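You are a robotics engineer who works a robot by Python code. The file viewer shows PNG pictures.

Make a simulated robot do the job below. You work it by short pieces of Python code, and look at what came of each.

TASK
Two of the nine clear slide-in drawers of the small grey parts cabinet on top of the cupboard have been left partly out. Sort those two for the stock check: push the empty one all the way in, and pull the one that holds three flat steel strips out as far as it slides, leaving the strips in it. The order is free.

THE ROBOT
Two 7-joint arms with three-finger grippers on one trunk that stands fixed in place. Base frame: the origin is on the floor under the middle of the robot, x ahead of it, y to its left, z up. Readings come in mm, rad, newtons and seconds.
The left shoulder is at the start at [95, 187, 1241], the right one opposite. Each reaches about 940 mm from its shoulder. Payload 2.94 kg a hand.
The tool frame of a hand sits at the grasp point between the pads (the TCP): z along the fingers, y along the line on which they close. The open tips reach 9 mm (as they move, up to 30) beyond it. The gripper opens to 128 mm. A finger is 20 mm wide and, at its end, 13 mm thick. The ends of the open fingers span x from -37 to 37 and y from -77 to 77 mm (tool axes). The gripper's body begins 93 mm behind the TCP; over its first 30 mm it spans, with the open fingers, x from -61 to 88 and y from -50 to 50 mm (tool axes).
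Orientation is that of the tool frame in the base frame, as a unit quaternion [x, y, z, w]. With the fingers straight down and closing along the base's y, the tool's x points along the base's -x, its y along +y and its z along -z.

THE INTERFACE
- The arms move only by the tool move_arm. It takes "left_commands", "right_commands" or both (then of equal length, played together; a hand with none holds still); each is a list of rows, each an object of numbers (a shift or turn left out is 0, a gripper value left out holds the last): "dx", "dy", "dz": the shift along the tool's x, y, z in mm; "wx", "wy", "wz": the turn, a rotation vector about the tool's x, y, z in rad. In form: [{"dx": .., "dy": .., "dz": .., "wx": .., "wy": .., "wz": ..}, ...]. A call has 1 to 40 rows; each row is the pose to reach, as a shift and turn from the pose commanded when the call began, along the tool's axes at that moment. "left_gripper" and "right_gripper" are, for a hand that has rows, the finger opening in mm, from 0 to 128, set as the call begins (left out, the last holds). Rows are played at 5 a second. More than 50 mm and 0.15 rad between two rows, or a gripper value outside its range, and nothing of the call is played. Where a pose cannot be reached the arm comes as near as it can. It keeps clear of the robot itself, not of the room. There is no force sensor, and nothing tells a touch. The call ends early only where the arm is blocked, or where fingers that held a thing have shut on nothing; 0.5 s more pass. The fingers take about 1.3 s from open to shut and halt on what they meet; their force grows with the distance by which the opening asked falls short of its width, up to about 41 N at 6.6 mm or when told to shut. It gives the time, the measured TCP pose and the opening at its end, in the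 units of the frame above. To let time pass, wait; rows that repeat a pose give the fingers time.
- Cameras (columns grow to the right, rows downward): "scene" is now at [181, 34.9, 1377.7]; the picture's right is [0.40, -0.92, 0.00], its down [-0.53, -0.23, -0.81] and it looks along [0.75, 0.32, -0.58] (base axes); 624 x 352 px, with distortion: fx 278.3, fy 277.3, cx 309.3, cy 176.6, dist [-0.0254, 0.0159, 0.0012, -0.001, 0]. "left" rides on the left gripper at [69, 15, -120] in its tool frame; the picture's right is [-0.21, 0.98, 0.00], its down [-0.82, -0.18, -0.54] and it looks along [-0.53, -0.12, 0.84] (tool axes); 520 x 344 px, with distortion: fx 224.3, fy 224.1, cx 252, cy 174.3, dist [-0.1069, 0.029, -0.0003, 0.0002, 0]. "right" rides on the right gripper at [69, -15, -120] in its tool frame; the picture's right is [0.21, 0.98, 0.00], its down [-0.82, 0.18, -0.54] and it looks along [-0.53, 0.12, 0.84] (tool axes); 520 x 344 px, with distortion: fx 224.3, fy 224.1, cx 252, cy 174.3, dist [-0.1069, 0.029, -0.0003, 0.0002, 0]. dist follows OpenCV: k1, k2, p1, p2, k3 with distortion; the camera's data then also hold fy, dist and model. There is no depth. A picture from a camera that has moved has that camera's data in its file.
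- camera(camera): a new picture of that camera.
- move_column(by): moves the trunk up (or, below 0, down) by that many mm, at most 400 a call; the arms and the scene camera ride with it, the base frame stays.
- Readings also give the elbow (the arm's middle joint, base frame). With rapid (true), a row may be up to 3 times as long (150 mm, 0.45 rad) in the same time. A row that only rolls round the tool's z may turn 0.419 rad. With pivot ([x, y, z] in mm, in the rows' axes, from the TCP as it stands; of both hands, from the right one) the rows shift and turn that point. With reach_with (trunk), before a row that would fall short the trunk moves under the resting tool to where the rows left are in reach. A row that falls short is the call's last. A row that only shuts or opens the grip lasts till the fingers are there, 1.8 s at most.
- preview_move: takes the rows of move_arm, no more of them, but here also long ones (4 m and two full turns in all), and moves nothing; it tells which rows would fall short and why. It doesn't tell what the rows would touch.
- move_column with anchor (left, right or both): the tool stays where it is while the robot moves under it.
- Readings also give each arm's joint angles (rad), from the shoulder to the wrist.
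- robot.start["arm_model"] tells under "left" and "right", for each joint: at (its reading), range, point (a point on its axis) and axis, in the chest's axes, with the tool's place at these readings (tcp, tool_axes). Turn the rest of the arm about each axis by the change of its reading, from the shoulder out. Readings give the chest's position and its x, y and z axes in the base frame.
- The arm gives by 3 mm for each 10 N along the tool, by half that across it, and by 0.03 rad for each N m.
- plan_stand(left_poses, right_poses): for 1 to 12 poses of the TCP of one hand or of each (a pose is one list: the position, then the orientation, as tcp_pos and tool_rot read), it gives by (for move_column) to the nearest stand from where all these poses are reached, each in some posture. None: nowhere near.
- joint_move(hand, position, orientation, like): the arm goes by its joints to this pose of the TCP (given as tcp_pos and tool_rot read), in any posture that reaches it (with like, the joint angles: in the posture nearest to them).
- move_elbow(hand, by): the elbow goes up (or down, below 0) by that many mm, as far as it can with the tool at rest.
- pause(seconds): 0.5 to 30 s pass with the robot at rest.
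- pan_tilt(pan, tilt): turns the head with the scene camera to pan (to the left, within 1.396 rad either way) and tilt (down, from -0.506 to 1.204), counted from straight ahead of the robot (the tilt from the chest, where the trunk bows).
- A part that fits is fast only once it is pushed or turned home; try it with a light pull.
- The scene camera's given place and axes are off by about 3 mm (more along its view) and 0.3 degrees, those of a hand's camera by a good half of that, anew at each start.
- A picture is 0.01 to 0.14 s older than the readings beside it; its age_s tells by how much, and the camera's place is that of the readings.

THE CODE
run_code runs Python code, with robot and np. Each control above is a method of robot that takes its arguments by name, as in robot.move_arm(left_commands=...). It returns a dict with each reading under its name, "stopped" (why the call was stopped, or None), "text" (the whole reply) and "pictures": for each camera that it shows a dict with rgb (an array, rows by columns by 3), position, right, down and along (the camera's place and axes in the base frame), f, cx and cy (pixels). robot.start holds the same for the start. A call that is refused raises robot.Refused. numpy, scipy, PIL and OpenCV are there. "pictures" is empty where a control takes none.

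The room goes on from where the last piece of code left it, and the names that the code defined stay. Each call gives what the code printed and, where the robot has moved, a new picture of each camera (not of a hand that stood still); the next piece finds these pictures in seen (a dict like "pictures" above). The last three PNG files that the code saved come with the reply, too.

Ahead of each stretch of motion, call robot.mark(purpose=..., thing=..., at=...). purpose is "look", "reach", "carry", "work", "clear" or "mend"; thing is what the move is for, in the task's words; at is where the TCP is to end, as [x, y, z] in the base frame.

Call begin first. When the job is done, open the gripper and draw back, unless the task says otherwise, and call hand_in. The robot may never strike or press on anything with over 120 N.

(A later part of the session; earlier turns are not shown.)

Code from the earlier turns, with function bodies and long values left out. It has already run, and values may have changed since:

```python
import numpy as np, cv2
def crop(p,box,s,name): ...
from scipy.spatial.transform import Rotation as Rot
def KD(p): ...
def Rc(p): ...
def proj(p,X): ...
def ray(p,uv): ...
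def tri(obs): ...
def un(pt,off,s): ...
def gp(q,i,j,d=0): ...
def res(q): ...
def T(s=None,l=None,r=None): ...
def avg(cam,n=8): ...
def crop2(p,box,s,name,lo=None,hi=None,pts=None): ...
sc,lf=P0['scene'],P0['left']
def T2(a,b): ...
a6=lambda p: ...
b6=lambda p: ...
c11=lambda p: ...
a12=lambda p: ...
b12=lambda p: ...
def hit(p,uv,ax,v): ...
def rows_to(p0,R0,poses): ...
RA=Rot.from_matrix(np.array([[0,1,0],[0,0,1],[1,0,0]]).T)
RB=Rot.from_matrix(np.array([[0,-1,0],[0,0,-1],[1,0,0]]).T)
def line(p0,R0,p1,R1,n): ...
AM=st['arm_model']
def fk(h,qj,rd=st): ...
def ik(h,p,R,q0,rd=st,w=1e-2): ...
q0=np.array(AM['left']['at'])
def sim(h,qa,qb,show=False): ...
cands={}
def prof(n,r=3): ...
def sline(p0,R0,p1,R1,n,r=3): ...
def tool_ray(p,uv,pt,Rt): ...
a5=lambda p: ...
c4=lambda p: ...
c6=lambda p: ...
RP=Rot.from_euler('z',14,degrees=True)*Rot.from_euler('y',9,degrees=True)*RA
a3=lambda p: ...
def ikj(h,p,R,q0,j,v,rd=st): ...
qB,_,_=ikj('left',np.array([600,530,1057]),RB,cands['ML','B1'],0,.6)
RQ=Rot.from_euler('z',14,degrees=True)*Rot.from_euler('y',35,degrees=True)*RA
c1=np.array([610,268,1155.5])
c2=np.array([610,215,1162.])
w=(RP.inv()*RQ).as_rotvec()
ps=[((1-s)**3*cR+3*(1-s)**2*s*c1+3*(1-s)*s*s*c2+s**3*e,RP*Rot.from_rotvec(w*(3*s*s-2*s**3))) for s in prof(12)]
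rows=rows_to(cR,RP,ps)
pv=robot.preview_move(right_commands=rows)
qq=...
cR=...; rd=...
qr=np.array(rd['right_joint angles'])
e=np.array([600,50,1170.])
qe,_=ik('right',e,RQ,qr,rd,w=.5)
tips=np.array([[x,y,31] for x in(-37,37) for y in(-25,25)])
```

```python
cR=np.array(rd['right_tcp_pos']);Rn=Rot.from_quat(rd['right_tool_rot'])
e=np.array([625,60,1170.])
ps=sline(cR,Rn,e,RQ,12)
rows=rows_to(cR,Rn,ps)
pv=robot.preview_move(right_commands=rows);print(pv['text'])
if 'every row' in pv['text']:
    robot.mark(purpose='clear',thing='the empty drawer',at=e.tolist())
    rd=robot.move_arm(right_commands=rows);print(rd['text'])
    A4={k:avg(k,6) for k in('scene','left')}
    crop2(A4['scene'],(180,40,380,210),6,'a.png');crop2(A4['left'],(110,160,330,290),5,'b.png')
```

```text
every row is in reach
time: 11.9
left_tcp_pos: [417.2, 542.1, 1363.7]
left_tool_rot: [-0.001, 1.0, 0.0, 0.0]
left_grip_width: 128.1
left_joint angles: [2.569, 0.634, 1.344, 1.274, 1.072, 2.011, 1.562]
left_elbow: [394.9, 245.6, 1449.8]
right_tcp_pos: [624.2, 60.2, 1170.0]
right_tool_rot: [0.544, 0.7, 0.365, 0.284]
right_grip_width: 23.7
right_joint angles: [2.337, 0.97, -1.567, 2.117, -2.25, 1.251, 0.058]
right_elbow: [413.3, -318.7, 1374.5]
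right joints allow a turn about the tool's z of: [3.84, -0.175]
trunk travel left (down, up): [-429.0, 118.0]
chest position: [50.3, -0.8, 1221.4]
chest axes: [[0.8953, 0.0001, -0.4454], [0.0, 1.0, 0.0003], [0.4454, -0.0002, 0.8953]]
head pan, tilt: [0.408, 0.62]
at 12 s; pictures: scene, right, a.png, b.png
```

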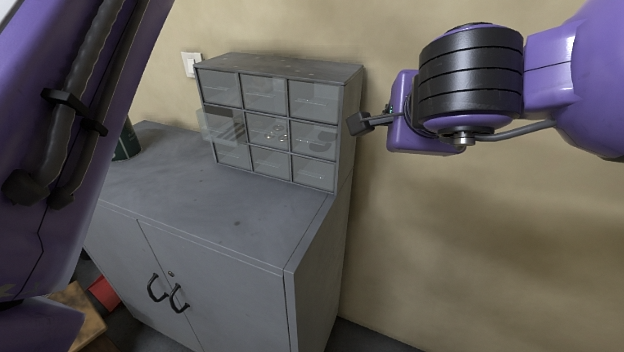

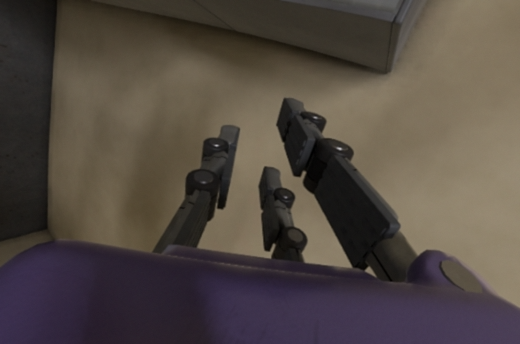

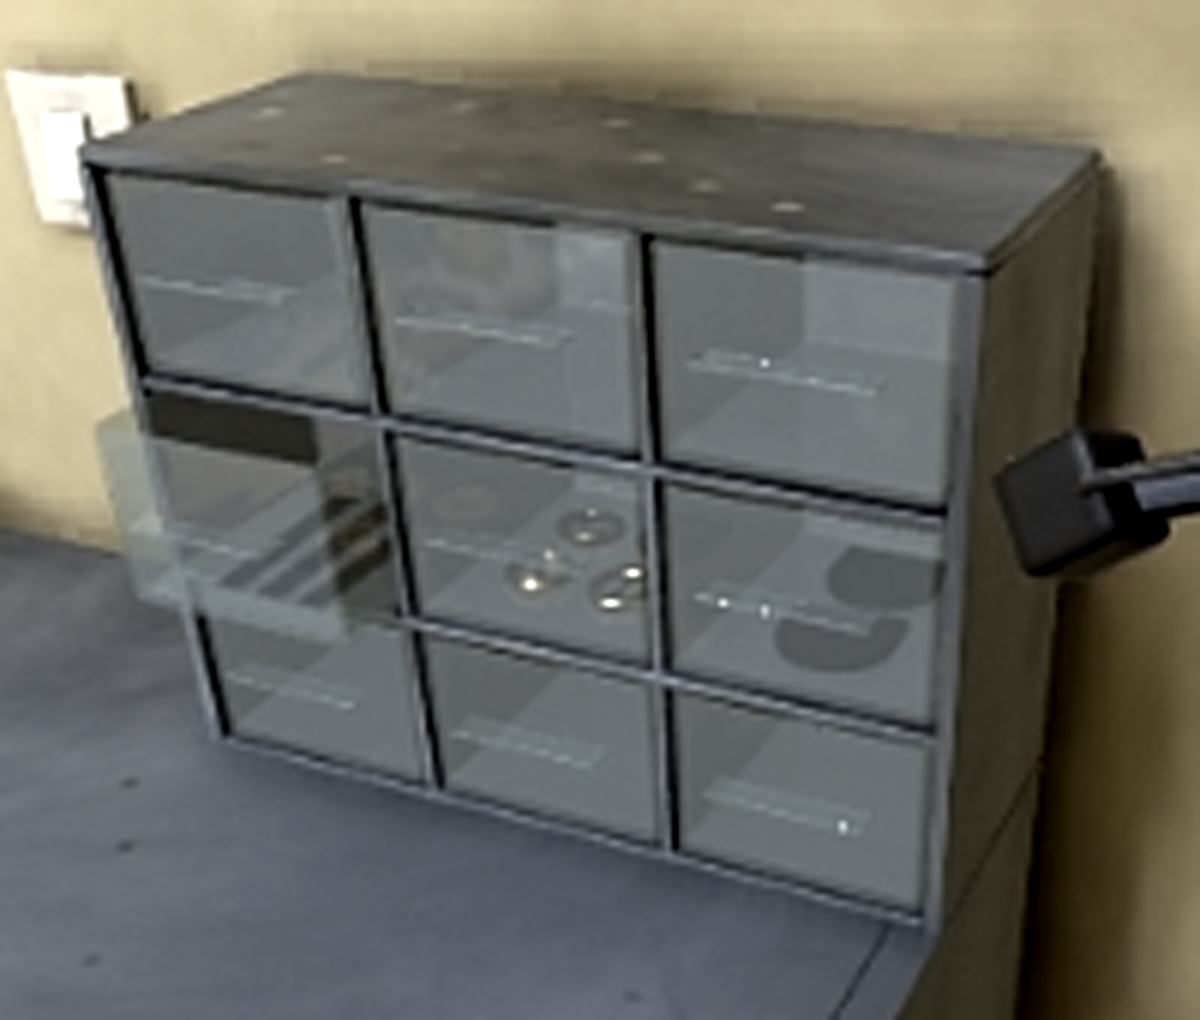

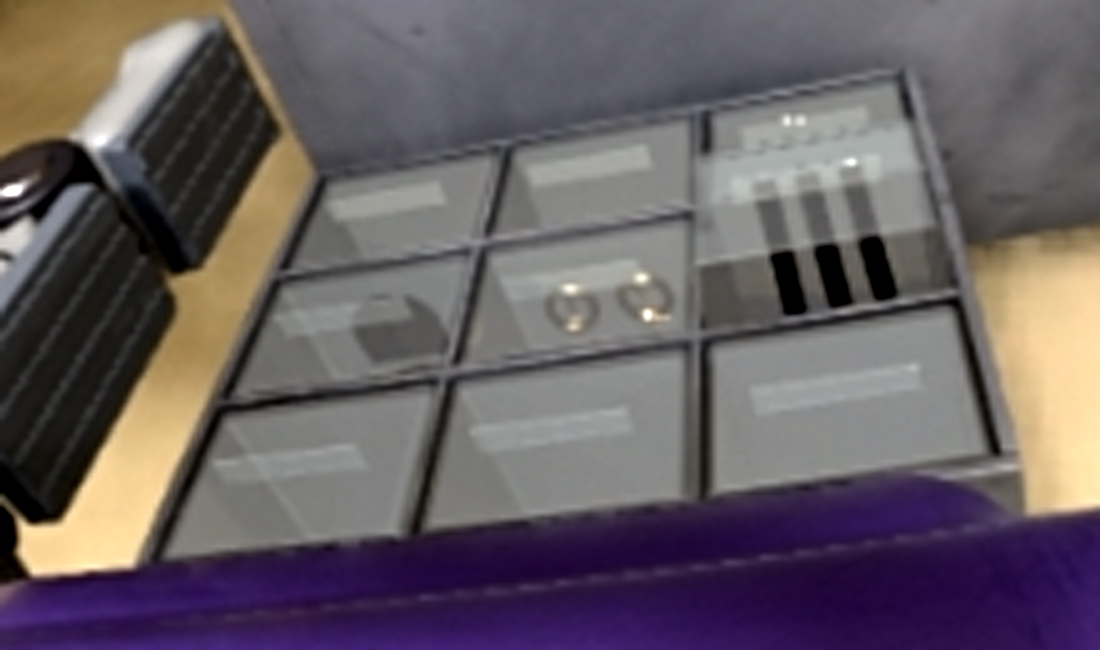

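```python
ql=np.array(rd['left_joint angles'])
for tp,yaw,tilt in(([590,530,1057],0,0),([590,560,1057],0,0),([590,540,1057],-8,0),([590,540,1065],0,10),([590,540,1065],-8,10),([590,545,1065],8,10),([590,530,1070],0,20)):
    R=Rot.from_euler('z',yaw,degrees=True)*Rot.from_euler('y',tilt,degrees=True)*RB
    for v in(.55,.8):
        qq,e_,m=ikj('left',np.array(tp),R,qB,0,v)
        P=np.array([fk('left',ql+(qq-ql)*s)[0] for s in np.linspace(0,1,21)])
        print(tp,yaw,tilt,qq.round(2),fk('left',qq)[2][3].round(0),sim('left',ql,qq)[:2],'len',np.linalg.norm(np.diff(P,axis=0),axis=1).sum().round())
```

```text
[590, 530, 1057] 0 0 [ 0.55  0.38  0.96  1.91  1.15 -0.93  0.85] [142. 336. 878.] (212, array([ 613.,  750., 1409.])) len 803.0
[590, 530, 1057] 0 0 [ 0.8   0.23  1.2   1.91  1.03 -1.22  0.69] [222. 273. 881.] (212, array([ 616.,  752., 1389.])) len 759.0
[590, 560, 1057] 0 0 [ 0.55  0.44  0.98  1.82  1.22 -0.94  0.81] [144. 356. 887.] (226, array([ 613.,  766., 1402.])) len 796.0
[590, 560, 1057] 0 0 [ 0.8   0.3   1.22  1.83  1.08 -1.23  0.66] [224. 297. 889.] (227, array([ 616.,  767., 1385.])) len 757.0
[590, 540, 1057] -8 0 [ 0.55  0.47  0.98  1.78  1.36 -1.03  0.72] [145. 366. 892.] (236, array([ 620.,  776., 1405.])) len 821.0
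[590, 540, 1057] -8 0 [ 0.8   0.33  1.22  1.78  1.18 -1.33  0.62] [225. 308. 893.] (237, array([ 623.,  774., 1391.])) len 788.0
[590, 540, 1065] 0 10 [ 0.55  0.5   0.93  1.92  1.01 -1.09  1.06] [147. 375. 898.] (228, array([ 619.,  756., 1456.])) len 901.0
[590, 540, 1065] 0 10 [ 0.8   0.34  1.14  1.93  0.89 -1.36  0.86] [228. 311. 895.] (223, array([ 621.,  757., 1436.])) len 845.0
[590, 540, 1065] -8 10 [ 0.55  0.56  0.96  1.82  1.21 -1.16  0.93] [149. 395. 910.] (244, array([ 624.,  775., 1450.])) len 908.0
[590, 540, 1065] -8 10 [ 0.8   0.41  1.17  1.83  1.03 -1.44  0.78] [229. 335. 905.] (240, array([ 627.,  774., 1436.])) len 864.0
[590, 545, 1065] 8 10 [ 0.55  0.46  0.9   1.99  0.81 -1.04  1.21] [147. 362. 891.] (217, array([ 616.,  738., 1465.])) len 903.0
[590, 545, 1065] 8 10 [ 0.8   0.29  1.11  2.    0.74 -1.27  0.95] [227. 291. 888.] (208, array([ 617.,  740., 1439.])) len 832.0
[590, 530, 1070] 0 20 [ 0.55  0.61  0.87  1.96  0.92 -1.26  1.25] [153. 408. 921.] (246, array([ 628.,  756., 1506.])) len 1015.0
[590, 530, 1070] 0 20 [ 0.8   0.43  1.06  1.97  0.77 -1.51  1.03] [232. 338. 908.] (235, array([ 631.,  755., 1486.])) len 947.0
at 12 s; pictures: none, as the robot has not moved
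```

```python
tp=np.array([590,526,1057.]);R=Rot.from_euler('z',9,degrees=True)*RB
qq,e_,m=ikj('left',tp,R,qB,0,.55);s_=sim('left',ql,qq,True);print(qq.round(2),s_)
if s_[0]<196:
    robot.mark(purpose='reach',thing='the drawer with three flat steel strips',at=tp.tolist())
    try:
        rd=robot.joint_move(hand='left',position=tp.tolist(),orientation=R.as_quat().tolist(),like=qq.tolist());print(rd['text']);cL=tp;RLc=R
    except robot.Refused as ex: print('refused',ex)
```

```text
0.0 [ 417.  541. 1364.] wrist [ 417.  542. 1601.] elbow [ 393.  244. 1445.]
     0.1 [ 398.  612. 1330.] wrist [ 449.  536. 1550.] elbow [ 427.  244. 1382.]
     0.2 [ 372.  669. 1329.] wrist [ 473.  532. 1495.] elbow [ 450.  248. 1313.]
     0.3 [ 358.  708. 1353.] wrist [ 488.  527. 1437.] elbow [ 458.  255. 1240.]
     0.4 [ 367.  723. 1388.] wrist [ 495.  523. 1378.] elbow [ 451.  264. 1166.]
     0.5 [ 404.  716. 1415.] wrist [ 494.  518. 1318.] elbow [ 429.  274. 1095.]
     0.6 [ 462.  691. 1416.] wrist [ 483.  514. 1259.] elbow [ 393.  284. 1028.]
     0.7 [ 528.  654. 1378.] wrist [ 464.  509. 1202.] elbow [344. 294. 970.]
     0.8 [ 583.  612. 1300.] wrist [ 436.  503. 1148.] elbow [284. 302. 923.]
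     0.9 [ 608.  568. 1187.] wrist [ 399.  497. 1099.] elbow [215. 308. 888.]
     1.0 [ 590.  526. 1057.] wrist [ 355.  489. 1057.] elbow [140. 310. 868.]
[ 0.55  0.3   0.9   2.01  0.88 -0.84  1.03] (190, array([ 608.,  723., 1420.]), array([ 358.,  526., 1057.]))
refused it found no way there; nothing moved
at 12 s; pictures: scene
```

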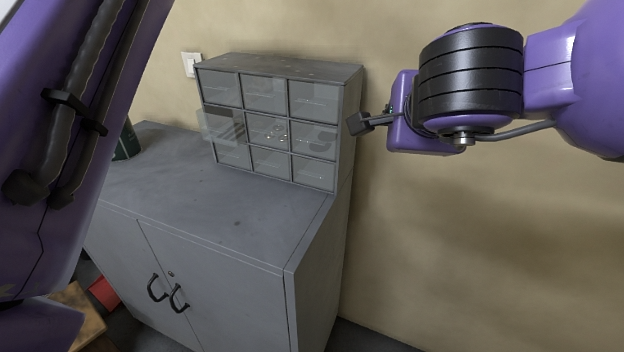

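```python
from scipy.optimize import minimize
ss=np.linspace(0,1,13);goal=np.array([620,530,1057.])
def ev(qe):
    F=[fk('left',ql+(qe-ql)*s) for s in ss];P=np.array([f[0] for f in F])
    dev=np.linalg.norm(P-(P[0]+np.outer(ss,P[-1]-P[0])),axis=1).max()
    ln=np.linalg.norm(np.diff(P,axis=0),axis=1).sum()
    return P,F,dev,ln,np.linalg.norm(P[-1]-goal),(F[-1][1].inv()*RB).magnitude()
lo,hi=np.array(AM['left']['range']).T
outs=[]
for nm,seed,b in(('flip',qq,{5:(-1.5,-.4),1:(.45,2)}),('out',np.array([.5,1.7,-.7,1.9,2,.8,1.3]),{5:(.5,1.8),2:(-2.3,0),4:(1,2.5)}),('out2',np.array([1.7,1.4,-1,1.9,2,.8,1.3]),{5:(.5,1.8),2:(-2.3,0),4:(1,2.5)})):
    def cost(qe):
        P,F,dev,ln,rest,ang=ev(qe)
        return ln+rest+60*ang+5*max(0,dev-180)+3*max(0,P[:,0].max()-570)
    B=[b.get(i,(lo[i]+.15,hi[i]-.15)) for i in range(7)]
    r=minimize(cost,np.clip(seed,*np.array(B).T),bounds=B,method='SLSQP',options={'maxiter':60})
    P,F,dev,ln,rest,ang=ev(r.x);outs.append(r.x)
    print(nm,r.x.round(2),'tcp',P[-1].round(),'z',F[-1][1].as_matrix()[:,2].round(2),'elbow',F[-1][2][3].round(),round(dev),round(ln),round(rest),round(ang,2))
```

```text
flip [ 0.71  0.45  1.06  1.55  2.21 -0.4  -0.25] tcp [ 559.  690. 1170.] z [0.69 0.38 0.62] elbow [203. 351. 901.] 180 485 205 0.81
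out [ 0.9   0.66 -0.02  0.86  1.08  1.8  -2.85] tcp [ 570.  538. 1082.] z [-0.12  0.43  0.9 ] elbow [280. 373. 957.] 151 420 57 2.46
out2 [ 0.89  0.58  0.    1.57  1.81  1.8  -0.25] tcp [ 570.  518. 1095.] z [-0.09  0.97  0.21] elbow [278. 349. 941.] 135 382 64 1.66
at 12 s; pictures: none, as the robot has not moved
```

```python
qv=np.array([.66,.47,1.02,1.62,1.95,-.48,0.0])
P,F,dev,ln,rest,ang=ev(qv);print(P[-1].round(),dev,ln,rest,ang,'can',hit(sc,(125,158),2,902).round());sim('left',ql,qv,True)
pv_,Rv=P[-1],F[-1][1]
goal=np.array([622,530,1057.])
ps=sline(pv_,Rv,goal,RB,10);qq=qv
for p,R_ in ps[1::2]:
    qq,_=ik('left',p,R_,qq,rd,w=.5);print(p.round(),qq.round(2))
robot.mark(purpose='reach',thing='the drawer with three flat steel strips',at=goal.tolist())
try:
    rd=robot.joint_move(hand='left',position=pv_.tolist(),orientation=Rv.as_quat().tolist(),like=qv.tolist());print(rd['text']);cL=pv_;RLc=Rv
    rows=rows_to(cL,RLc,ps)
    pv=robot.preview_move(left_commands=rows+rows_to(cL,RLc,[([x,530,1057],RB) for x in(664,620,580,540,500)]));print(pv['text'])
    if not rd['stopped'] and 'every row' in pv['text'] and np.abs(np.array(rd['left_joint angles'])-qv).max()<.4:
        rd=robot.move_arm(left_commands=rows,left_gripper=24);print(rd['text']);cL=goal;RLc=RB
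except robot.Refused as ex: print('refused',ex)
```

```text
[ 575.  650. 1170.] 204.9475586818176 543.7729261015504 170.79754732826544 0.6532657062681981 can [651. 897. 902.]
     0.0 [ 417.  541. 1364.] wrist [ 417.  542. 1601.] elbow [ 393.  244. 1445.]
     0.1 [ 429.  611. 1326.] wrist [ 454.  542. 1552.] elbow [ 425.  250. 1386.]
     0.2 [ 434.  676. 1306.] wrist [ 483.  544. 1498.] elbow [ 445.  258. 1322.]
     0.3 [ 440.  731. 1302.] wrist [ 503.  548. 1440.] elbow [ 454.  270. 1256.]
     0.4 [ 451.  771. 1308.] wrist [ 514.  553. 1379.] elbow [ 450.  283. 1188.]
     0.5 [ 471.  793. 1316.] wrist [ 516.  560. 1317.] elbow [ 432.  297. 1123.]
     0.6 [ 499.  796. 1319.] wrist [ 509.  566. 1256.] elbow [ 403.  312. 1061.]
     0.7 [ 531.  780. 1308.] wrist [ 492.  574. 1195.] elbow [ 362.  326. 1007.]
     0.8 [ 560.  748. 1279.] wrist [ 465.  581. 1138.] elbow [310. 339. 960.]
     0.9 [ 577.  703. 1232.] wrist [ 430.  588. 1085.] elbow [251. 351. 924.]
     1.0 [ 575.  650. 1170.] wrist [ 386.  593. 1038.] elbow [184. 360. 900.]
[ 581.  635. 1156.] [ 0.58  0.49  0.95  1.66  1.89 -0.43  0.12]
[ 593.  605. 1128.] [ 0.43  0.58  0.8   1.73  1.74 -0.33  0.42]
[ 605.  575. 1099.] [ 0.39  0.6   0.75  1.78  1.43 -0.4   0.76]
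[ 616.  545. 1071.] [ 0.39  0.61  0.71  1.81  1.25 -0.53  0.97]
[ 622.  530. 1057.] [ 0.39  0.62  0.69  1.82  1.2  -0.59  1.04]
refused it found no way there; nothing moved
at 12 s; pictures: scene
```

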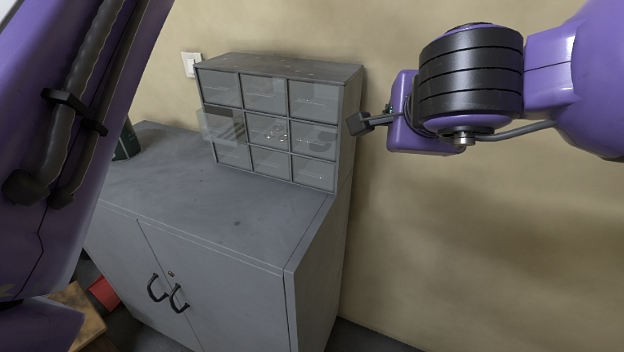

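```python
def cost(qe):
    P,F,dev,ln,rest,ang=ev(qe)
    return ln+rest+60*ang+5*max(0,dev-155)+3*max(0,P[:,0].max()-565)
b={5:(-1.5,-.4),1:(.5,2)};B=[b.get(i,(lo[i]+.3,hi[i]-.3)) for i in range(7)]
qv=minimize(cost,outs[0],bounds=B,method='SLSQP').x
P,F,dev,ln,rest,ang=ev(qv);print(qv.round(2),P[-1].round(),dev,ln,rest,ang);sim('left',ql,qv,True)
pv_,Rv=P[-1],F[-1][1]
ps=sline(pv_,Rv,goal,RB,12);qq=qv
for p,R_ in ps:
    qq,_=ik('left',p,R_,qq,rd,w=.5);print(p.round(),qq.round(2))
```

```text
[ 0.95  0.5   1.23  1.41  2.05 -0.4  -0.31] [ 560.  757. 1205.] 154.90400563631178 436.9502084805343 278.366157964118 0.9690939513285943
     0.0 [ 417.  541. 1364.] wrist [ 417.  542. 1601.] elbow [ 393.  244. 1445.]
     0.1 [ 440.  607. 1328.] wrist [ 455.  543. 1556.] elbow [ 421.  249. 1395.]
     0.2 [ 458.  670. 1304.] wrist [ 487.  547. 1506.] elbow [ 441.  256. 1341.]
     0.3 [ 475.  726. 1291.] wrist [ 510.  553. 1451.] elbow [ 452.  266. 1285.]
     0.4 [ 492.  771. 1285.] wrist [ 525.  562. 1393.] elbow [ 453.  277. 1227.]
     0.5 [ 510.  803. 1282.] wrist [ 531.  571. 1333.] elbow [ 446.  289. 1170.]
     0.6 [ 529.  820. 1279.] wrist [ 528.  582. 1273.] elbow [ 428.  301. 1115.]
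     0.7 [ 546.  823. 1271.] wrist [ 516.  594. 1213.] elbow [ 402.  314. 1063.]
     0.8 [ 560.  812. 1257.] wrist [ 494.  607. 1156.] elbow [ 368.  327. 1016.]
     0.9 [ 565.  789. 1235.] wrist [ 464.  619. 1103.] elbow [326. 339. 975.]
     1.0 [ 560.  757. 1205.] wrist [ 425.  632. 1055.] elbow [278. 350. 941.]
[ 562.  750. 1200.] [ 0.91  0.5   1.19  1.44  2.04 -0.38 -0.27]
[ 566.  735. 1190.] [ 0.82  0.5   1.12  1.49  2.02 -0.32 -0.17]
[ 572.  712. 1176.] [ 0.69  0.52  1.    1.55  2.   -0.24 -0.03]
[ 578.  689. 1161.] [ 0.55  0.58  0.87  1.61  2.   -0.15  0.09]
[ 585.  666. 1146.] [ 0.42  0.66  0.75  1.65  2.05 -0.06  0.18]
[ 591.  644. 1131.] [ 0.42  0.62  0.77  1.7   1.47 -0.18  0.72]
[ 597.  621. 1116.] [ 0.42  0.6   0.77  1.74  1.34 -0.28  0.85]
[ 603.  598. 1101.] [ 0.41  0.6   0.76  1.77  1.27 -0.36  0.92]
[ 610.  575. 1087.] [ 0.39  0.6   0.74  1.79  1.24 -0.43  0.98]
[ 616.  553. 1072.] [ 0.38  0.62  0.71  1.81  1.21 -0.5   1.02]
[ 620.  538. 1062.] [ 0.38  0.63  0.69  1.82  1.2  -0.55  1.05]
[ 622.  530. 1057.] [ 0.37  0.64  0.67  1.82  1.2  -0.57  1.06]
at 12 s; pictures: none, as the robot has not moved
```

```python
robot.mark(purpose='reach',thing='the drawer with three flat steel strips',at=goal.tolist())
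try:
    rd=robot.joint_move(hand='left',position=pv_.tolist(),orientation=Rv.as_quat().tolist(),like=qv.tolist());print(rd['text']);cL=pv_;RLc=Rv
    rows=rows_to(cL,RLc,ps)
    pv=robot.preview_move(left_commands=rows+rows_to(cL,RLc,[([x,530,1057],RB) for x in(664,620,580,540,500)]));print(pv['text'])
    if not rd['stopped'] and 'every row' in pv['text'] and np.abs(np.array(rd['left_joint angles'])-qv).max()<.4 and np.linalg.norm(rd['left_tcp_pos']-cL)<6:
        rd=robot.move_arm(left_commands=rows,left_gripper=24);print(rd['text']);cL=goal;RLc=RB
except robot.Refused as ex: print('refused',ex)
```

```text
refused it found no way there; nothing moved
at 12 s; pictures: scene
```

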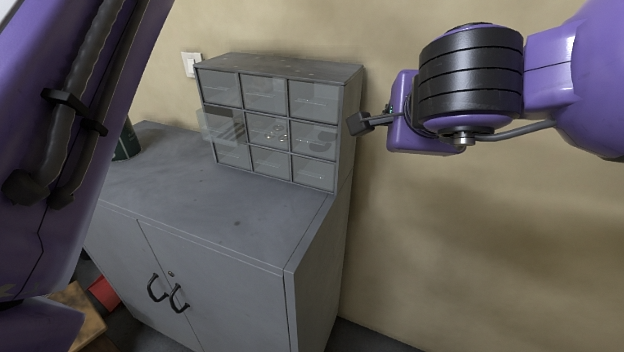

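```python
pL=np.array(rd['left_tcp_pos']);RL=Rot.from_quat(rd['left_tool_rot'])
pull=[([x,530,1057],RB) for x in(664,620,580,560,540,520,490,460)]
def PV(ps): 
    try: return robot.preview_move(left_commands=rows_to(pL,RL,ps))['text']
    except robot.Refused as ex: return 'refused '+str(ex)
jl=[fk('left',ql+(qv-ql)*s,rd)[:2] for s in np.arange(1,21)/20]
print('jl',PV(jl))
print('jl+',PV(jl+ps+pull))
print('straight',PV(sline(pL,RL,goal,RB,18)+pull))
print('stay',PV([(pL+[0,0,-1],RL)]))
for d in([0,50,0],[0,-50,0],[50,0,0],[-50,0,0],[0,0,-200],[0,0,-400]):
    print(d,PV(line(pL,RL,pL+d,RL,10)))
```

```text
jl left hand would fall short: row 8, 15, 16, 17, 18, 19, 20 (row 8: the arm would meet the robot's body; short by 12.0 mm and 0.087 rad; another posture of the arm reaches the last pose; with reach_with the robot looks for a place from which the rows are in reach)
jl+ left hand would fall short: row 8, 15, 16, 17, 18, 19, 20, 21, 22, 23, 24, 25, 26, 27, 28, 29, 30, 31, 32, 33, 34, 35, 36, 37, 38, 39, 40 (row 8: the arm would meet the robot's body; short by 12.0 mm and 0.087 rad; another posture of the arm reaches the last pose; with reach_with the robot looks for a place from which the rows are in reach)
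straight every row is in reach
stay every row is in reach
[0, 50, 0] every row is in reach
[0, -50, 0] every row is in reach
[50, 0, 0] every row is in reach
[-50, 0, 0] every row is in reach
[0, 0, -200] every row is in reach
[0, 0, -400] every row is in reach
at 12 s; pictures: scene
```

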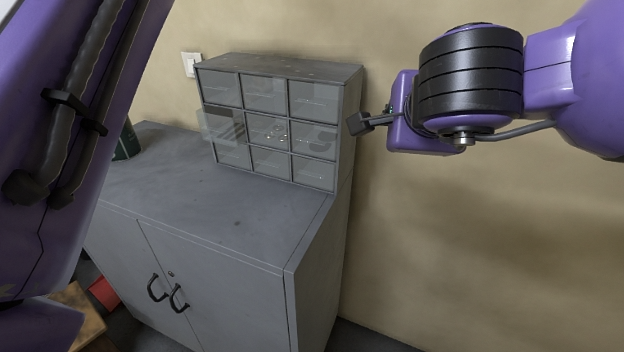

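```python
def jac(h,qj):
    p,R,_=fk(h,qj,rd);J=np.zeros((6,7))
    for i in range(7):
        d=np.zeros(7);d[i]=1e-5;a,b,_=fk(h,qj+d,rd);J[:,i]=np.r_[(a-p)/1000,(b*R.inv()).as_rotvec()]/1e-5
    return p,R,J
from scipy.optimize import lsq_linear
def track(h,qj,ps,show=2):
    lo,hi=np.array(AM[h]['range']).T;qj=np.clip(qj,lo,hi)
    for k,(p,R) in enumerate(ps):
        for it in range(5):
            a,b,J=jac(h,qj);er=np.r_[(np.array(p)-a)/1000,(R*b.inv()).as_rotvec()]
            qj=qj+lsq_linear(np.vstack([J,1e-3*np.eye(7)]),np.r_[er*(.5 if it<2 else 1),np.zeros(7)],bounds=(lo-qj-1e-9,hi-qj+1e-9),method='bvls').x
        a,b,pts=fk(h,qj,rd)
        if k%show==show-1: print(k+1,a.round(),qj.round(2),pts[3].round(),round(np.linalg.norm(a-p),1))
    return qj
track('left',ql,sline(pL,RL,goal,RB,18)+pull)
fine=[([x,530,1057],RB) for x in list(range(636,665,14))+list(range(650,390,-14))]
print(PV(sline(pL,RL,goal,RB,18)+fine))
print(PV(sline(pL,RL,goal,RB,32)+pull))
```

```text
2 [ 430.  541. 1345.] [2.58 0.65 1.41 1.3  1.13 2.01 1.66] [ 391.  250. 1447.] 0.0
4 [ 456.  540. 1306.] [2.57 0.68 1.51 1.38 1.28 2.   1.82] [ 391.  261. 1442.] 0.0
6 [ 481.  538. 1268.] [2.56 0.7  1.62 1.49 1.44 1.96 1.94] [ 393.  270. 1436.] 0.0
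8 [ 507.  537. 1230.] [2.55 0.73 1.76 1.6  1.6  1.9  2.03] [ 394.  279. 1430.] 0.0
10 [ 532.  535. 1191.] [2.54 0.76 1.92 1.7  1.78 1.83 2.08] [ 394.  291. 1424.] 0.0
12 [ 558.  534. 1153.] [2.53 0.81 2.1  1.79 1.98 1.76 2.09] [ 393.  308. 1415.] 0.0
14 [ 584.  532. 1115.] [2.49 0.88 2.32 1.83 2.18 1.7  2.07] [ 392.  331. 1399.] 0.0
16 [ 609.  531. 1076.] [2.4  0.95 2.57 1.83 2.41 1.68 2.04] [ 395.  353. 1369.] 0.0
18 [ 622.  530. 1057.] [2.21 0.77 2.57 1.82 2.75 1.81 2.26] [ 436.  309. 1306.] 0.0
20 [ 620.  530. 1057.] [2.19 0.74 2.54 1.82 2.78 1.83 2.3 ] [ 440.  301. 1298.] 0.0
22 [ 560.  530. 1057.] [2.17 0.77 2.51 1.95 2.74 2.   2.27] [ 435.  316. 1292.] 0.0
24 [ 520.  530. 1057.] [2.26 0.96 2.56 2.01 2.5  2.01 2.05] [ 401.  369. 1328.] 0.0
26 [ 460.  530. 1057.] [2.35 1.19 2.54 2.09 2.23 2.01 1.82] [ 347.  428. 1353.] 0.0
left hand would fall short: row 39, 40 (row 39: the arm would meet the robot's body; short by 13.0 mm and 0.0 rad; another posture of the arm reaches the last pose; with reach_with the robot looks for a place from which the rows are in reach)
every row is in reach
at 12 s; pictures: scene
```

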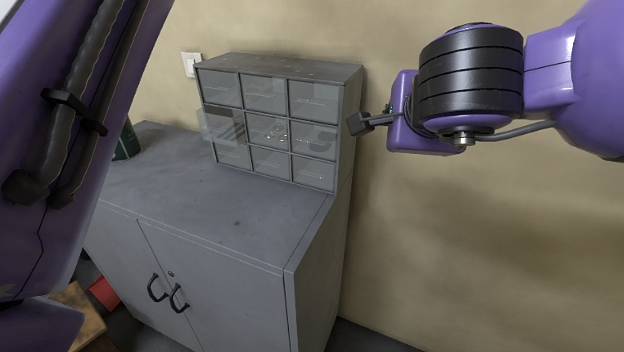

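```python
robot.mark(purpose='reach',thing='the drawer with three flat steel strips',at=goal.tolist())
rd=robot.move_arm(left_commands=rows_to(pL,RL,sline(pL,RL,goal,RB,20,4)),left_gripper=24);print(rd['text']);cL=goal.copy();RLc=RB
A5={k:avg(k,6) for k in('scene','left')}
crop2(A5['left'],(100,0,420,240),4,'a.png',pts=[[x,y,1057] for x in(681,696) for y in(493,567)])
```

```text
time: 14.6
left_tcp_pos: [522.9, 536.0, 1203.7]
left_tool_rot: [-0.299, 0.856, -0.299, 0.299]
left_grip_width: 23.4
left_joint angles: [2.667, 0.785, 1.923, 1.665, 1.614, 1.724, 2.056]
left_elbow: [365.6, 292.9, 1458.6]
right_tcp_pos: [623.7, 59.7, 1170.3]
right_tool_rot: [0.545, 0.699, 0.365, 0.286]
right_grip_width: 23.7
right_joint angles: [2.34, 0.97, -1.566, 2.117, -2.25, 1.253, 0.058]
right_elbow: [413.3, -318.7, 1374.5]
left joints allow a turn about the tool's z of: [0.349, -0.873]
trunk travel left (down, up): [-428.0, 119.0]
chest position: [49.9, -1.0, 1220.0]
chest axes: [[0.895, 0.0002, -0.446], [0.0, 1.0, 0.0005], [0.446, -0.0005, 0.895]]
head pan, tilt: [0.408, 0.62]
stopped in row 12 (left hand): the arm was blocked (arm near the robot's body); the commanded pose is now the measured one
at 15 s; pictures: scene, left, a.png
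```

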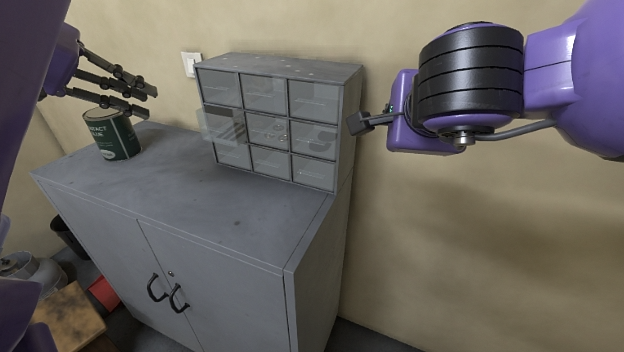

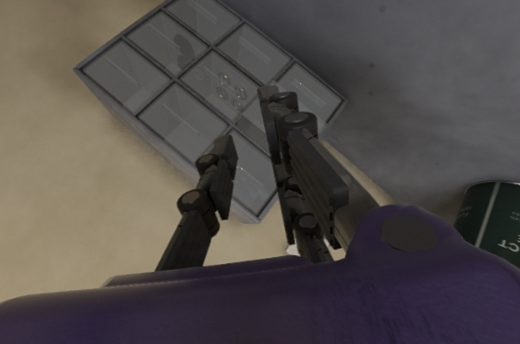

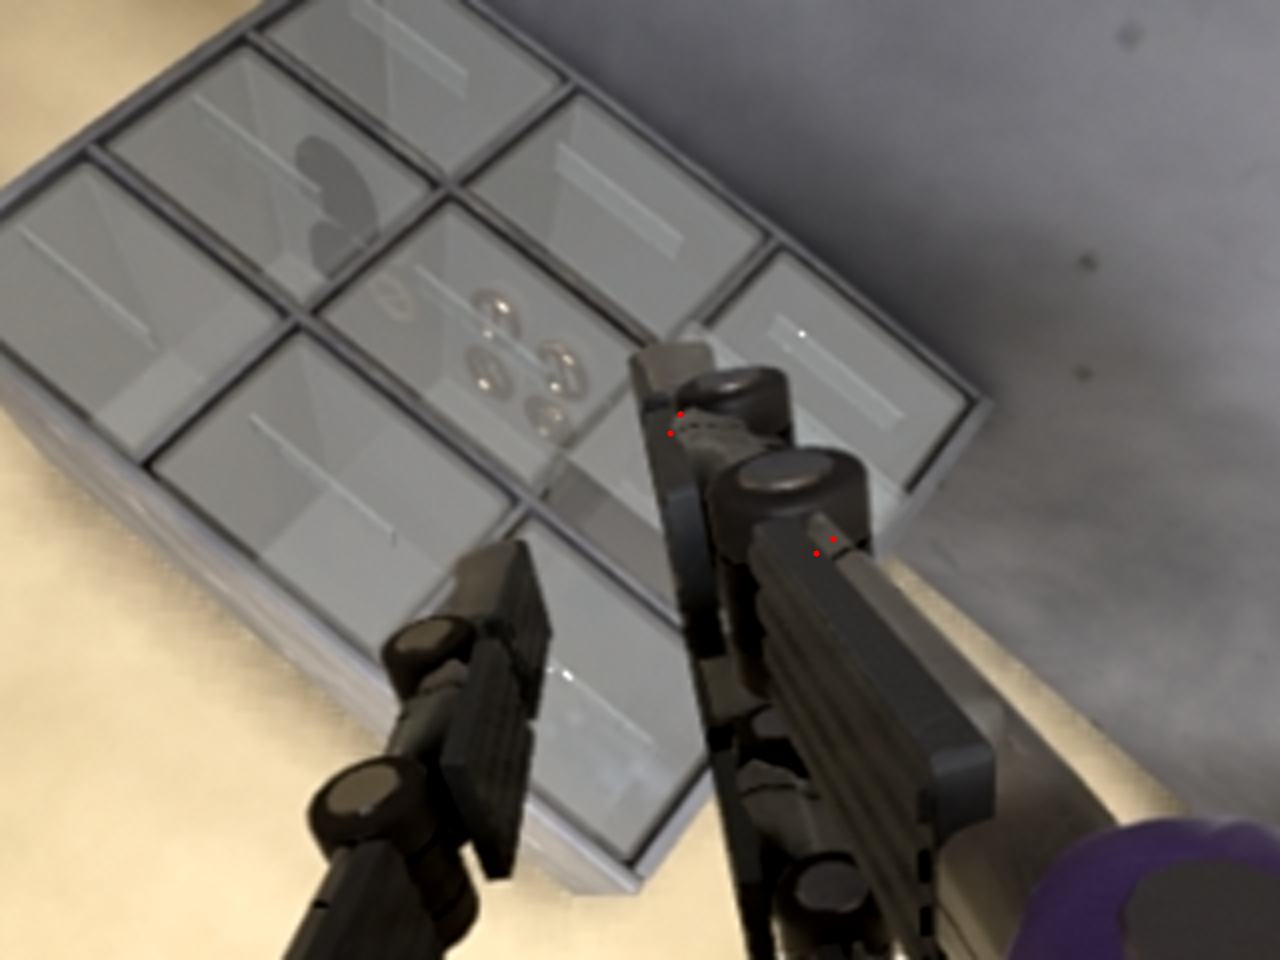

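```python
pL=np.array(rd['left_tcp_pos']);RL=Rot.from_quat(rd['left_tool_rot'])
ps=sline(pL,RL,goal,RB,14,3)
t=PV(ps+pull);print(t)
track('left',np.array(rd['left_joint angles']),ps+pull[:5])
if 'every row' in t:
    robot.mark(purpose='reach',thing='the drawer with three flat steel strips',at=goal.tolist())
    rd=robot.move_arm(left_commands=rows_to(pL,RL,ps));print(rd['text'])
    A6={k:avg(k,6) for k in('scene','left')}
    crop2(A6['left'],(100,0,420,240),4,'a.png',pts=[[x,y,1057] for x in(681,696) for y in(493,567)])
```

```text
left hand would fall short: row 11, 12, 13, 14, 15, 16, 17, 18, 19, 20 (row 11: the arm would meet the robot's body; short by 14.0 mm and 0.087 rad; another posture of the arm reaches the last pose; with reach_with the robot looks for a place from which the rows are in reach)
2 [ 531.  535. 1191.] [2.66 0.8  1.97 1.7  1.67 1.7  2.06] [ 369.  299. 1454.] 0.0
4 [ 548.  534. 1167.] [2.65 0.85 2.08 1.75 1.8  1.66 2.06] [ 368.  313. 1447.] 0.0
6 [ 564.  533. 1143.] [2.63 0.9  2.2  1.8  1.93 1.62 2.04] [ 366.  330. 1438.] 0.0
8 [ 581.  532. 1118.] [2.6  0.96 2.34 1.82 2.07 1.59 2.01] [ 365.  349. 1425.] 0.0
10 [ 597.  531. 1094.] [2.55 1.02 2.5  1.83 2.2  1.57 1.97] [ 364.  369. 1407.] 0.0
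12 [ 614.  530. 1069.] [2.33 0.88 2.57 1.83 2.53 1.74 2.12] [ 412.  336. 1346.] 0.0
14 [ 622.  530. 1057.] [2.22 0.77 2.57 1.82 2.74 1.81 2.26] [ 434.  309. 1307.] 0.0
16 [ 620.  530. 1057.] [2.2  0.74 2.54 1.82 2.78 1.83 2.3 ] [ 439.  301. 1298.] 0.0
18 [ 560.  530. 1057.] [2.17 0.78 2.51 1.95 2.74 2.   2.27] [ 435.  316. 1293.] 0.0
at 15 s; pictures: scene
```

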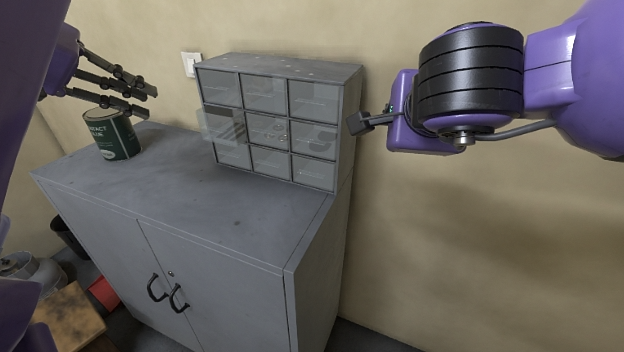

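```python
ql=np.array(rd['left_joint angles'])
def selfmotion(qj,sgn,n=40,step=.15):
    p,R,_=fk('left',qj,rd);out=[];prev=None
    for k in range(n):
        a,b,J=jac('left',qj);nv=np.linalg.svd(J)[2][-1]
        if prev is None: nv*=np.sign(nv[1])*sgn
        elif nv@prev<0: nv=-nv
        prev=nv;qj=qj+step*nv
        for it in range(2):
            a,b,J=jac('left',qj);qj=qj+np.linalg.pinv(J)@np.r_[(p-a)/1000,(R*b.inv()).as_rotvec()]
        out.append(qj.copy())
    return out
for sgn in(1,-1):
    print('sgn',sgn)
    for qj in selfmotion(ql,sgn,48)[2::4]: print(qj.round(2),fk('left',qj,rd)[2][3].round(),round(min((qj-lo).min(),(hi-qj).min()),2))
for nm,R,seed in(('B1',RB,qB),('B2',RB,cands['ML','B2']),('A1',RA,cands['ML','A1']),('A2',RA,cands['ML','A2'])):
    for v in(.3,.6,.9,1.2,1.5):
        qq,e_,m=ikj('left',np.array([600,530,1057.]),R,seed,1,v)
        P,F,dev,ln,rest,ang=ev(qq)
        print(nm,qq.round(2),round(m,2),sim('left',ql,qq),round(dev),round(ln))
```

```text
sgn 1
[2.91 0.89 2.04 1.66 1.4  1.46 2.07] [ 309.  317. 1507.] 0.05
[3.24 1.05 2.16 1.65 1.09 1.14 2.19] [ 220.  366. 1536.] -0.27
[3.55 1.21 2.21 1.64 0.73 0.9  2.4 ] [ 144.  417. 1525.] -0.58
[3.85 1.35 2.2  1.62 0.34 0.77 2.68] [  92.  460. 1491.] -0.88
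[ 4.16  1.46  2.12  1.61 -0.05  0.74  2.98] [  58.  493. 1448.] -1.19
[ 4.53  1.54  1.95  1.6  -0.39  0.79  3.25] [  39.  519. 1400.] -1.56
[ 4.96  1.58  1.72  1.59 -0.65  0.87  3.45] [  31.  538. 1351.] -1.99
[ 5.41  1.58  1.44  1.59 -0.87  0.99  3.6 ] [  33.  552. 1301.] -2.44
[ 5.87  1.54  1.19  1.6  -1.07  1.14  3.72] [  46.  561. 1246.] -2.9
[ 6.32  1.43  1.    1.62 -1.29  1.36  3.81] [  77.  561. 1180.] -3.35
[ 6.73  1.27  0.93  1.63 -1.54  1.65  3.86] [ 138.  544. 1112.] -3.77
[ 7.09  1.08  0.96  1.65 -1.83  1.98  3.82] [ 223.  503. 1069.] -4.13
sgn -1
[2.42 0.72 1.79 1.67 1.83 1.98 2.1 ] [ 414.  284. 1389.] 0.02
[2.12 0.68 1.61 1.67 2.18 2.28 2.26] [ 442.  294. 1293.] -0.27
[1.87 0.69 1.46 1.67 2.58 2.46 2.53] [ 440.  319. 1216.] -0.45
[1.67 0.72 1.34 1.67 3.01 2.53 2.86] [ 421.  348. 1160.] -0.53
[1.48 0.77 1.24 1.67 3.45 2.51 3.21] [ 391.  380. 1116.] -0.59
[1.27 0.85 1.13 1.66 3.88 2.4  3.52] [ 345.  421. 1081.] -1.02
[1.   0.98 1.02 1.65 4.26 2.16 3.75] [ 273.  472. 1063.] -1.4
[0.67 1.16 0.94 1.64 4.58 1.85 3.85] [ 186.  522. 1082.] -1.72
[0.29 1.34 0.94 1.63 4.85 1.52 3.85] [ 109.  554. 1138.] -1.99
[-0.15  1.48  1.06  1.61  5.09  1.26  3.78] [  61.  563. 1208.] -2.22
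[-0.6   1.56  1.29  1.6   5.3   1.07  3.67] [  39.  558. 1270.] -2.43
[-1.06  1.58  1.56  1.59  5.5   0.94  3.54] [  31.  547. 1322.] -2.64
B1 [ 0.69  0.3   1.06  1.89  1.08 -1.07  0.76] 0.62 (383, array([ 605.,  806., 1392.]), array([ 262.,  530., 1057.])) 436 1181
B1 [ 0.34  0.6   0.72  1.88  1.22 -0.61  1.04] 0.64 (443, array([ 609.,  805., 1468.]), array([ 194.,  530., 1057.])) 505 1389
B1 [ 0.12  0.9   0.52  1.86  1.14 -0.24  1.41] 0.65 (499, array([ 613.,  790., 1537.]), array([ 126.,  530., 1057.])) 567 1592
B1 [-0.06  1.2   0.36  1.85  2.2   0.15  0.59] 0.66 (519, array([ 621.,  826., 1562.]), array([ 139.,  530., 1057.])) 587 1638
B1 [-0.23  1.5   0.24  1.84  1.91  0.45  1.13] 0.67 (572, array([ 627.,  801., 1623.]), array([  66.,  529., 1057.])) 643 1843
B2 [ 0.69  0.3   1.06  1.89  1.08 -1.07  0.76] 0.62 (383, array([ 605.,  806., 1392.]), array([ 262.,  530., 1057.])) 436 1181
B2 [ 0.34  0.6   0.72  1.88  1.22 -0.61  1.04] 0.64 (443, array([ 609.,  805., 1468.]), array([ 194.,  530., 1057.])) 505 1389
B2 [ 0.12  0.9   0.52  1.86  1.14 -0.24  1.41] 0.65 (499, array([ 613.,  790., 1537.]), array([ 126.,  530., 1057.])) 567 1592
B2 [-0.06  1.2   0.36  1.85  2.2   0.15  0.59] 0.66 (519, array([ 621.,  826., 1562.]), array([ 139.,  530., 1057.])) 587 1638
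B2 [-0.23  1.5   0.24  1.84  1.91  0.45  1.13] 0.67 (572, array([ 627.,  801., 1623.]), array([  66.,  529., 1057.])) 643 1843
A1 [ 0.69  0.3   1.06  1.89  1.08 -1.07 -2.38] 0.62 (383, array([ 605.,  806., 1392.]), array([ 262.,  530., 1057.])) 436 1180
A1 [ 0.34  0.6   0.72  1.88  1.22 -0.61 -2.1 ] 0.64 (443, array([ 609.,  805., 1468.]), array([ 194.,  530., 1057.])) 505 1389
A1 [ 0.12  0.9   0.52  1.86  1.14 -0.24 -1.74] 0.65 (499, array([ 613.,  790., 1536.]), array([ 126.,  530., 1057.])) 567 1591
A1 [-0.06  1.2   0.36  1.85  2.2   0.15 -2.55] 0.45 (519, array([ 621.,  826., 1562.]), array([ 139.,  530., 1057.])) 587 1638
A1 [-0.23  1.5   0.24  1.84  1.91  0.46 -2.01] 0.67 (572, array([ 627.,  801., 1623.]), array([  66.,  529., 1057.])) 643 1843
A2 [ 0.69  0.3   1.06  1.89 -2.06  1.07  0.76] 0.62 (401, array([ 606.,  570., 1446.]), array([ 135.,  468., 1057.])) 464 1339
A2 [ 0.34  0.6   0.72  1.88 -1.92  0.61  1.04] 0.64 (461, array([ 612.,  617., 1511.]), array([  91.,  473., 1057.])) 523 1540
A2 [ 0.12  0.9   0.52  1.86 -2.    0.24  1.41] 0.65 (518, array([ 627.,  641., 1571.]), array([  45.,  475., 1057.])) 578 1735
A2 [-0.06  1.2   0.36  1.85 -0.94 -0.15  0.59] 0.66 (573, array([ 634.,  697., 1625.]), array([  11.,  472., 1057.])) 638 1912
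A2 [-0.23  1.5   0.24  1.84 -1.23 -0.46  1.13] 0.67 (625, array([ 654.,  700., 1680.]), array([ -33.,  458., 1057.])) 687 2103
at 15 s; pictures: none, as the robot has not moved
```

```python
def best(p,R):
    o=[];qq=np.array([2.2,.7,2.4,1.8,2.7,1.8,2.2])
    for v in np.arange(.55,1.3,.1):
        qq,e_,m=ikj('left',np.array(p,float),R,qq,1,v);o.append((m,qq))
    m,qq=max(o,key=lambda t:t[0]);return round(m,2),qq.round(2)
for dz,tilt,yaw in((0,0,0),(0,8,0),(0,15,0),(0,0,-6),(0,0,6),(60,0,0),(120,0,0),(-100,0,0)):
    R=Rot.from_euler('z',yaw,degrees=True)*Rot.from_euler('y',tilt,degrees=True)*RB
    print(dz,tilt,yaw,best([664,530,1057+dz],R),best([560,530,1057+dz],R))
    print('   ',PV(sline(pL,RL,goal+[0,0,dz],R,14)+[(np.array(p)+[0,0,dz],R) for p,_ in pull[:6]]))
```

```text
0 0 0 (np.float64(-0.02), array([2.15, 0.65, 2.51, 1.72, 2.88, 1.73, 2.4 ])) (np.float64(0.02), array([2.22, 0.85, 2.55, 1.95, 2.64, 1.95, 2.17]))
    left hand would fall short: row 11, 12, 13, 14, 15, 16, 17, 18, 19, 20 (row 11: the arm would meet the robot's body; short by 14.0 mm and 0.087 rad; another posture of the arm reaches the last pose; with reach_with the robot looks for a place from which the rows are in reach)
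0 8 0 (np.float64(0.11), array([2.22, 0.65, 2.46, 1.75, 2.74, 1.62, 2.41])) (np.float64(0.12), array([2.24, 0.75, 2.43, 1.99, 2.62, 1.89, 2.28]))
    left hand would fall short: row 12, 13, 14, 15, 16, 17, 18 (row 12: the arm would meet the robot's body; short by 15.0 mm and 0.07 rad; another posture of the arm reaches the last pose; with reach_with the robot looks for a place from which the rows are in reach)
0 15 0 (np.float64(0.15), array([2.19, 0.55, 2.32, 1.77, 2.71, 1.58, 2.57])) (np.float64(0.19), array([2.32, 0.75, 2.38, 2.  , 2.49, 1.76, 2.28]))
    left hand would fall short: row 13, 14, 15, 16 (row 13: the arm would meet the robot's body; short by 12.0 mm and 0.07 rad; another posture of the arm reaches the last pose; with reach_with the robot looks for a place from which the rows are in reach)
0 0 -6 (np.float64(0.02), array([2.16, 0.75, 2.55, 1.64, 2.72, 1.77, 2.35])) (np.float64(-0.01), array([2.25, 0.95, 2.57, 1.87, 2.46, 1.95, 2.1 ]))
    left hand would fall short: row 11, 12, 13, 14, 15, 16, 17, 18, 19, 20 (row 11: the arm would meet the robot's body; short by 14.0 mm and 0.07 rad; another posture of the arm reaches the last pose; with reach_with the robot looks for a place from which the rows are in reach)
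0 0 6 (np.float64(-0.07), array([2.21, 0.65, 2.56, 1.78, 2.93, 1.65, 2.33])) (np.float64(0.03), array([2.21, 0.75, 2.54, 2.01, 2.83, 1.94, 2.25]))
    left hand would fall short: row 11, 12, 13, 14, 15, 16, 17, 18, 19, 20 (row 11: the arm would meet the robot's body; short by 13.0 mm and 0.07 rad; another posture of the arm reaches the last pose; with reach_with the robot looks for a place from which the rows are in reach)
60 0 0 (np.float64(0.07), array([2.37, 0.75, 2.5 , 1.78, 2.69, 1.65, 2.31])) (np.float64(0.1), array([2.5 , 0.95, 2.46, 2.01, 2.45, 1.82, 2.08]))
    left hand would fall short: row 13, 14, 15, 16 (row 13: the arm would meet the robot's body; short by 7.0 mm and 0.052 rad; another posture of the arm reaches the last pose; with reach_with the robot looks for a place from which the rows are in reach)
120 0 0 (np.float64(0.15), array([2.52, 0.75, 2.41, 1.82, 2.6 , 1.59, 2.35])) (np.float64(0.23), array([2.72, 0.95, 2.34, 2.05, 2.35, 1.71, 2.1 ]))
    every row is in reach
-100 0 0 (np.float64(-0.13), array([1.93, 0.65, 2.66, 1.55, 2.99, 1.72, 2.33])) (np.float64(-0.13), array([1.91, 0.75, 2.7 , 1.78, 2.88, 2.  , 2.23]))
    left hand would fall short: row 9, 10, 11, 12, 13, 14, 15, 16, 17, 18, 19, 20 (row 9: the arm would meet the robot's body; short by 23.0 mm and 0.087 rad; another posture of the arm reaches the last pose; with reach_with the robot looks for a place from which the rows are in reach)
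at 15 s; pictures: scene
```

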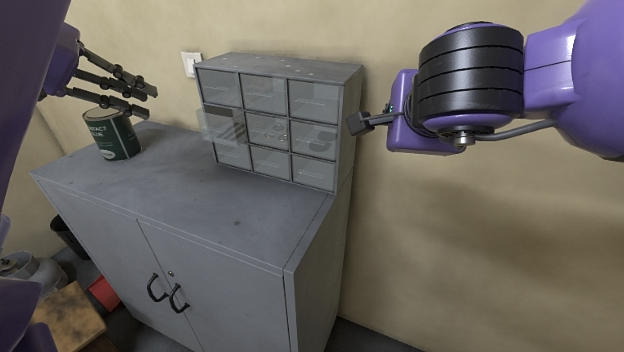

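```python
import re,io,contextlib
def probe(h,d,w,n=20):
    p0=np.array(rd[h+'_tcp_pos']);R0=Rot.from_quat(rd[h+'_tool_rot'])
    ps=[(p0+np.array(d)*s,R0*Rot.from_rotvec(np.array(w)*s)) for s in np.arange(1,n+1)/n]
    t=robot.preview_move(**{h+'_commands':rows_to(p0,R0,ps)})['text']
    m=re.search(r'row (\d+)',t)
    if m:
        k=int(m.group(1));qj=track(h,np.array(rd[h+'_joint angles']),ps[:k],99)
        print(h,d,w,t[27:].split('; another')[0],qj.round(2))
    else: print(h,d,w,'ok',track(h,np.array(rd[h+'_joint angles']),ps,99).round(2))
for h in('left','right'):
    for i in range(3):
        for sg in(1,-1):
            v=np.zeros(3);v[i]=sg
            probe(h,v*160,[0,0,0]);probe(h,[0,0,0],v*.8)
```

```text
left [160.   0.   0.] [0, 0, 0] ok [2.51 0.8  2.11 1.2  1.75 1.55 2.44]
left [0, 0, 0] [0.8 0.  0. ] ok [2.66 1.31 2.4  1.39 1.6  2.01 1.96]
left [-160.    0.    0.] [0, 0, 0] ok [2.76 0.9  1.67 1.91 1.38 1.88 1.7 ]
left [0, 0, 0] [-0.8  0.   0. ] ok [2.44 0.34 1.67 1.7  1.41 1.44 2.4 ]
left [  0. 160.   0.] [0, 0, 0] ok [2.49 1.25 2.02 0.92 1.62 1.75 2.33]
left [0, 0, 0] [0.  0.8 0. ]  row 19, 20 (row 19: the arm would meet the robot's body; short by 1.0 mm and 0.07 rad [2.61 1.23 2.57 0.76 0.75 2.01 2.58]
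left [   0. -160.    0.] [0, 0, 0] ok [2.78 0.38 1.97 2.13 1.68 1.67 2.01]
left [0, 0, 0] [ 0.  -0.8  0. ] ok [2.74 0.62 2.12 2.27 2.48 1.52 1.6 ]
left [  0.   0. 160.] [0, 0, 0] ok [2.85 0.77 1.71 1.4  1.53 1.85 2.38]
left [0, 0, 0] [0.  0.  0.8] ok [2.65 0.78 1.92 1.67 1.62 1.74 1.26]
left [   0.    0. -160.] [0, 0, 0] ok [2.42 0.88 2.22 1.72 1.75 1.6  1.8 ]
left [0, 0, 0] [ 0.   0.  -0.8] ok [2.68 0.79 1.93 1.67 1.61 1.71 2.85]
right [160.   0.   0.] [0, 0, 0] ok [ 2.27  0.85 -1.6   1.57 -2.17  0.96 -0.28]
right [0, 0, 0] [0.8 0.  0. ] ok [ 2.37  0.77 -1.47  1.43 -1.31  1.52 -0.64]
right [-160.    0.    0.] [0, 0, 0] ok [ 2.33  0.86 -1.35  2.51 -2.15  1.69  0.36]
right [0, 0, 0] [-0.8  0.   0. ] : row 14, 15, 16, 17, 18, 19, 20 (row 14: the arm would meet the robot's body; short by 1.0 mm and 0.07 rad [ 2.89  0.42 -2.53  2.24 -2.86  1.39  1.29]
right [  0. 160.   0.] [0, 0, 0] ok [ 2.39  0.53 -1.54  1.74 -2.2   1.33  0.1 ]
right [0, 0, 0] [0.  0.8 0. ] ok [ 2.13  1.27 -1.58  1.97 -1.29  0.22 -1.19]
right [   0. -160.    0.] [0, 0, 0] ok [ 2.28  1.44 -1.61  2.29 -2.24  1.04 -0.16]
right [0, 0, 0] [ 0.  -0.8  0. ] ok [ 2.47  0.44 -1.73  1.65 -2.02  1.95  0.21]
right [  0.   0. 160.] [0, 0, 0] ok [ 2.56  1.01 -1.43  1.92 -1.89  1.3  -0.23]
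right [0, 0, 0] [0.  0.  0.8] ok [ 2.2   0.96 -1.39  2.12 -2.28  1.36  0.78]
right [   0.    0. -160.] [0, 0, 0] ok [ 2.07  0.84 -1.71  2.11 -2.65  1.26  0.27]
right [0, 0, 0] [ 0.   0.  -0.8] ok [ 2.48  0.96 -1.74  2.12 -2.23  1.16 -0.65]
at 15 s; pictures: scene
```

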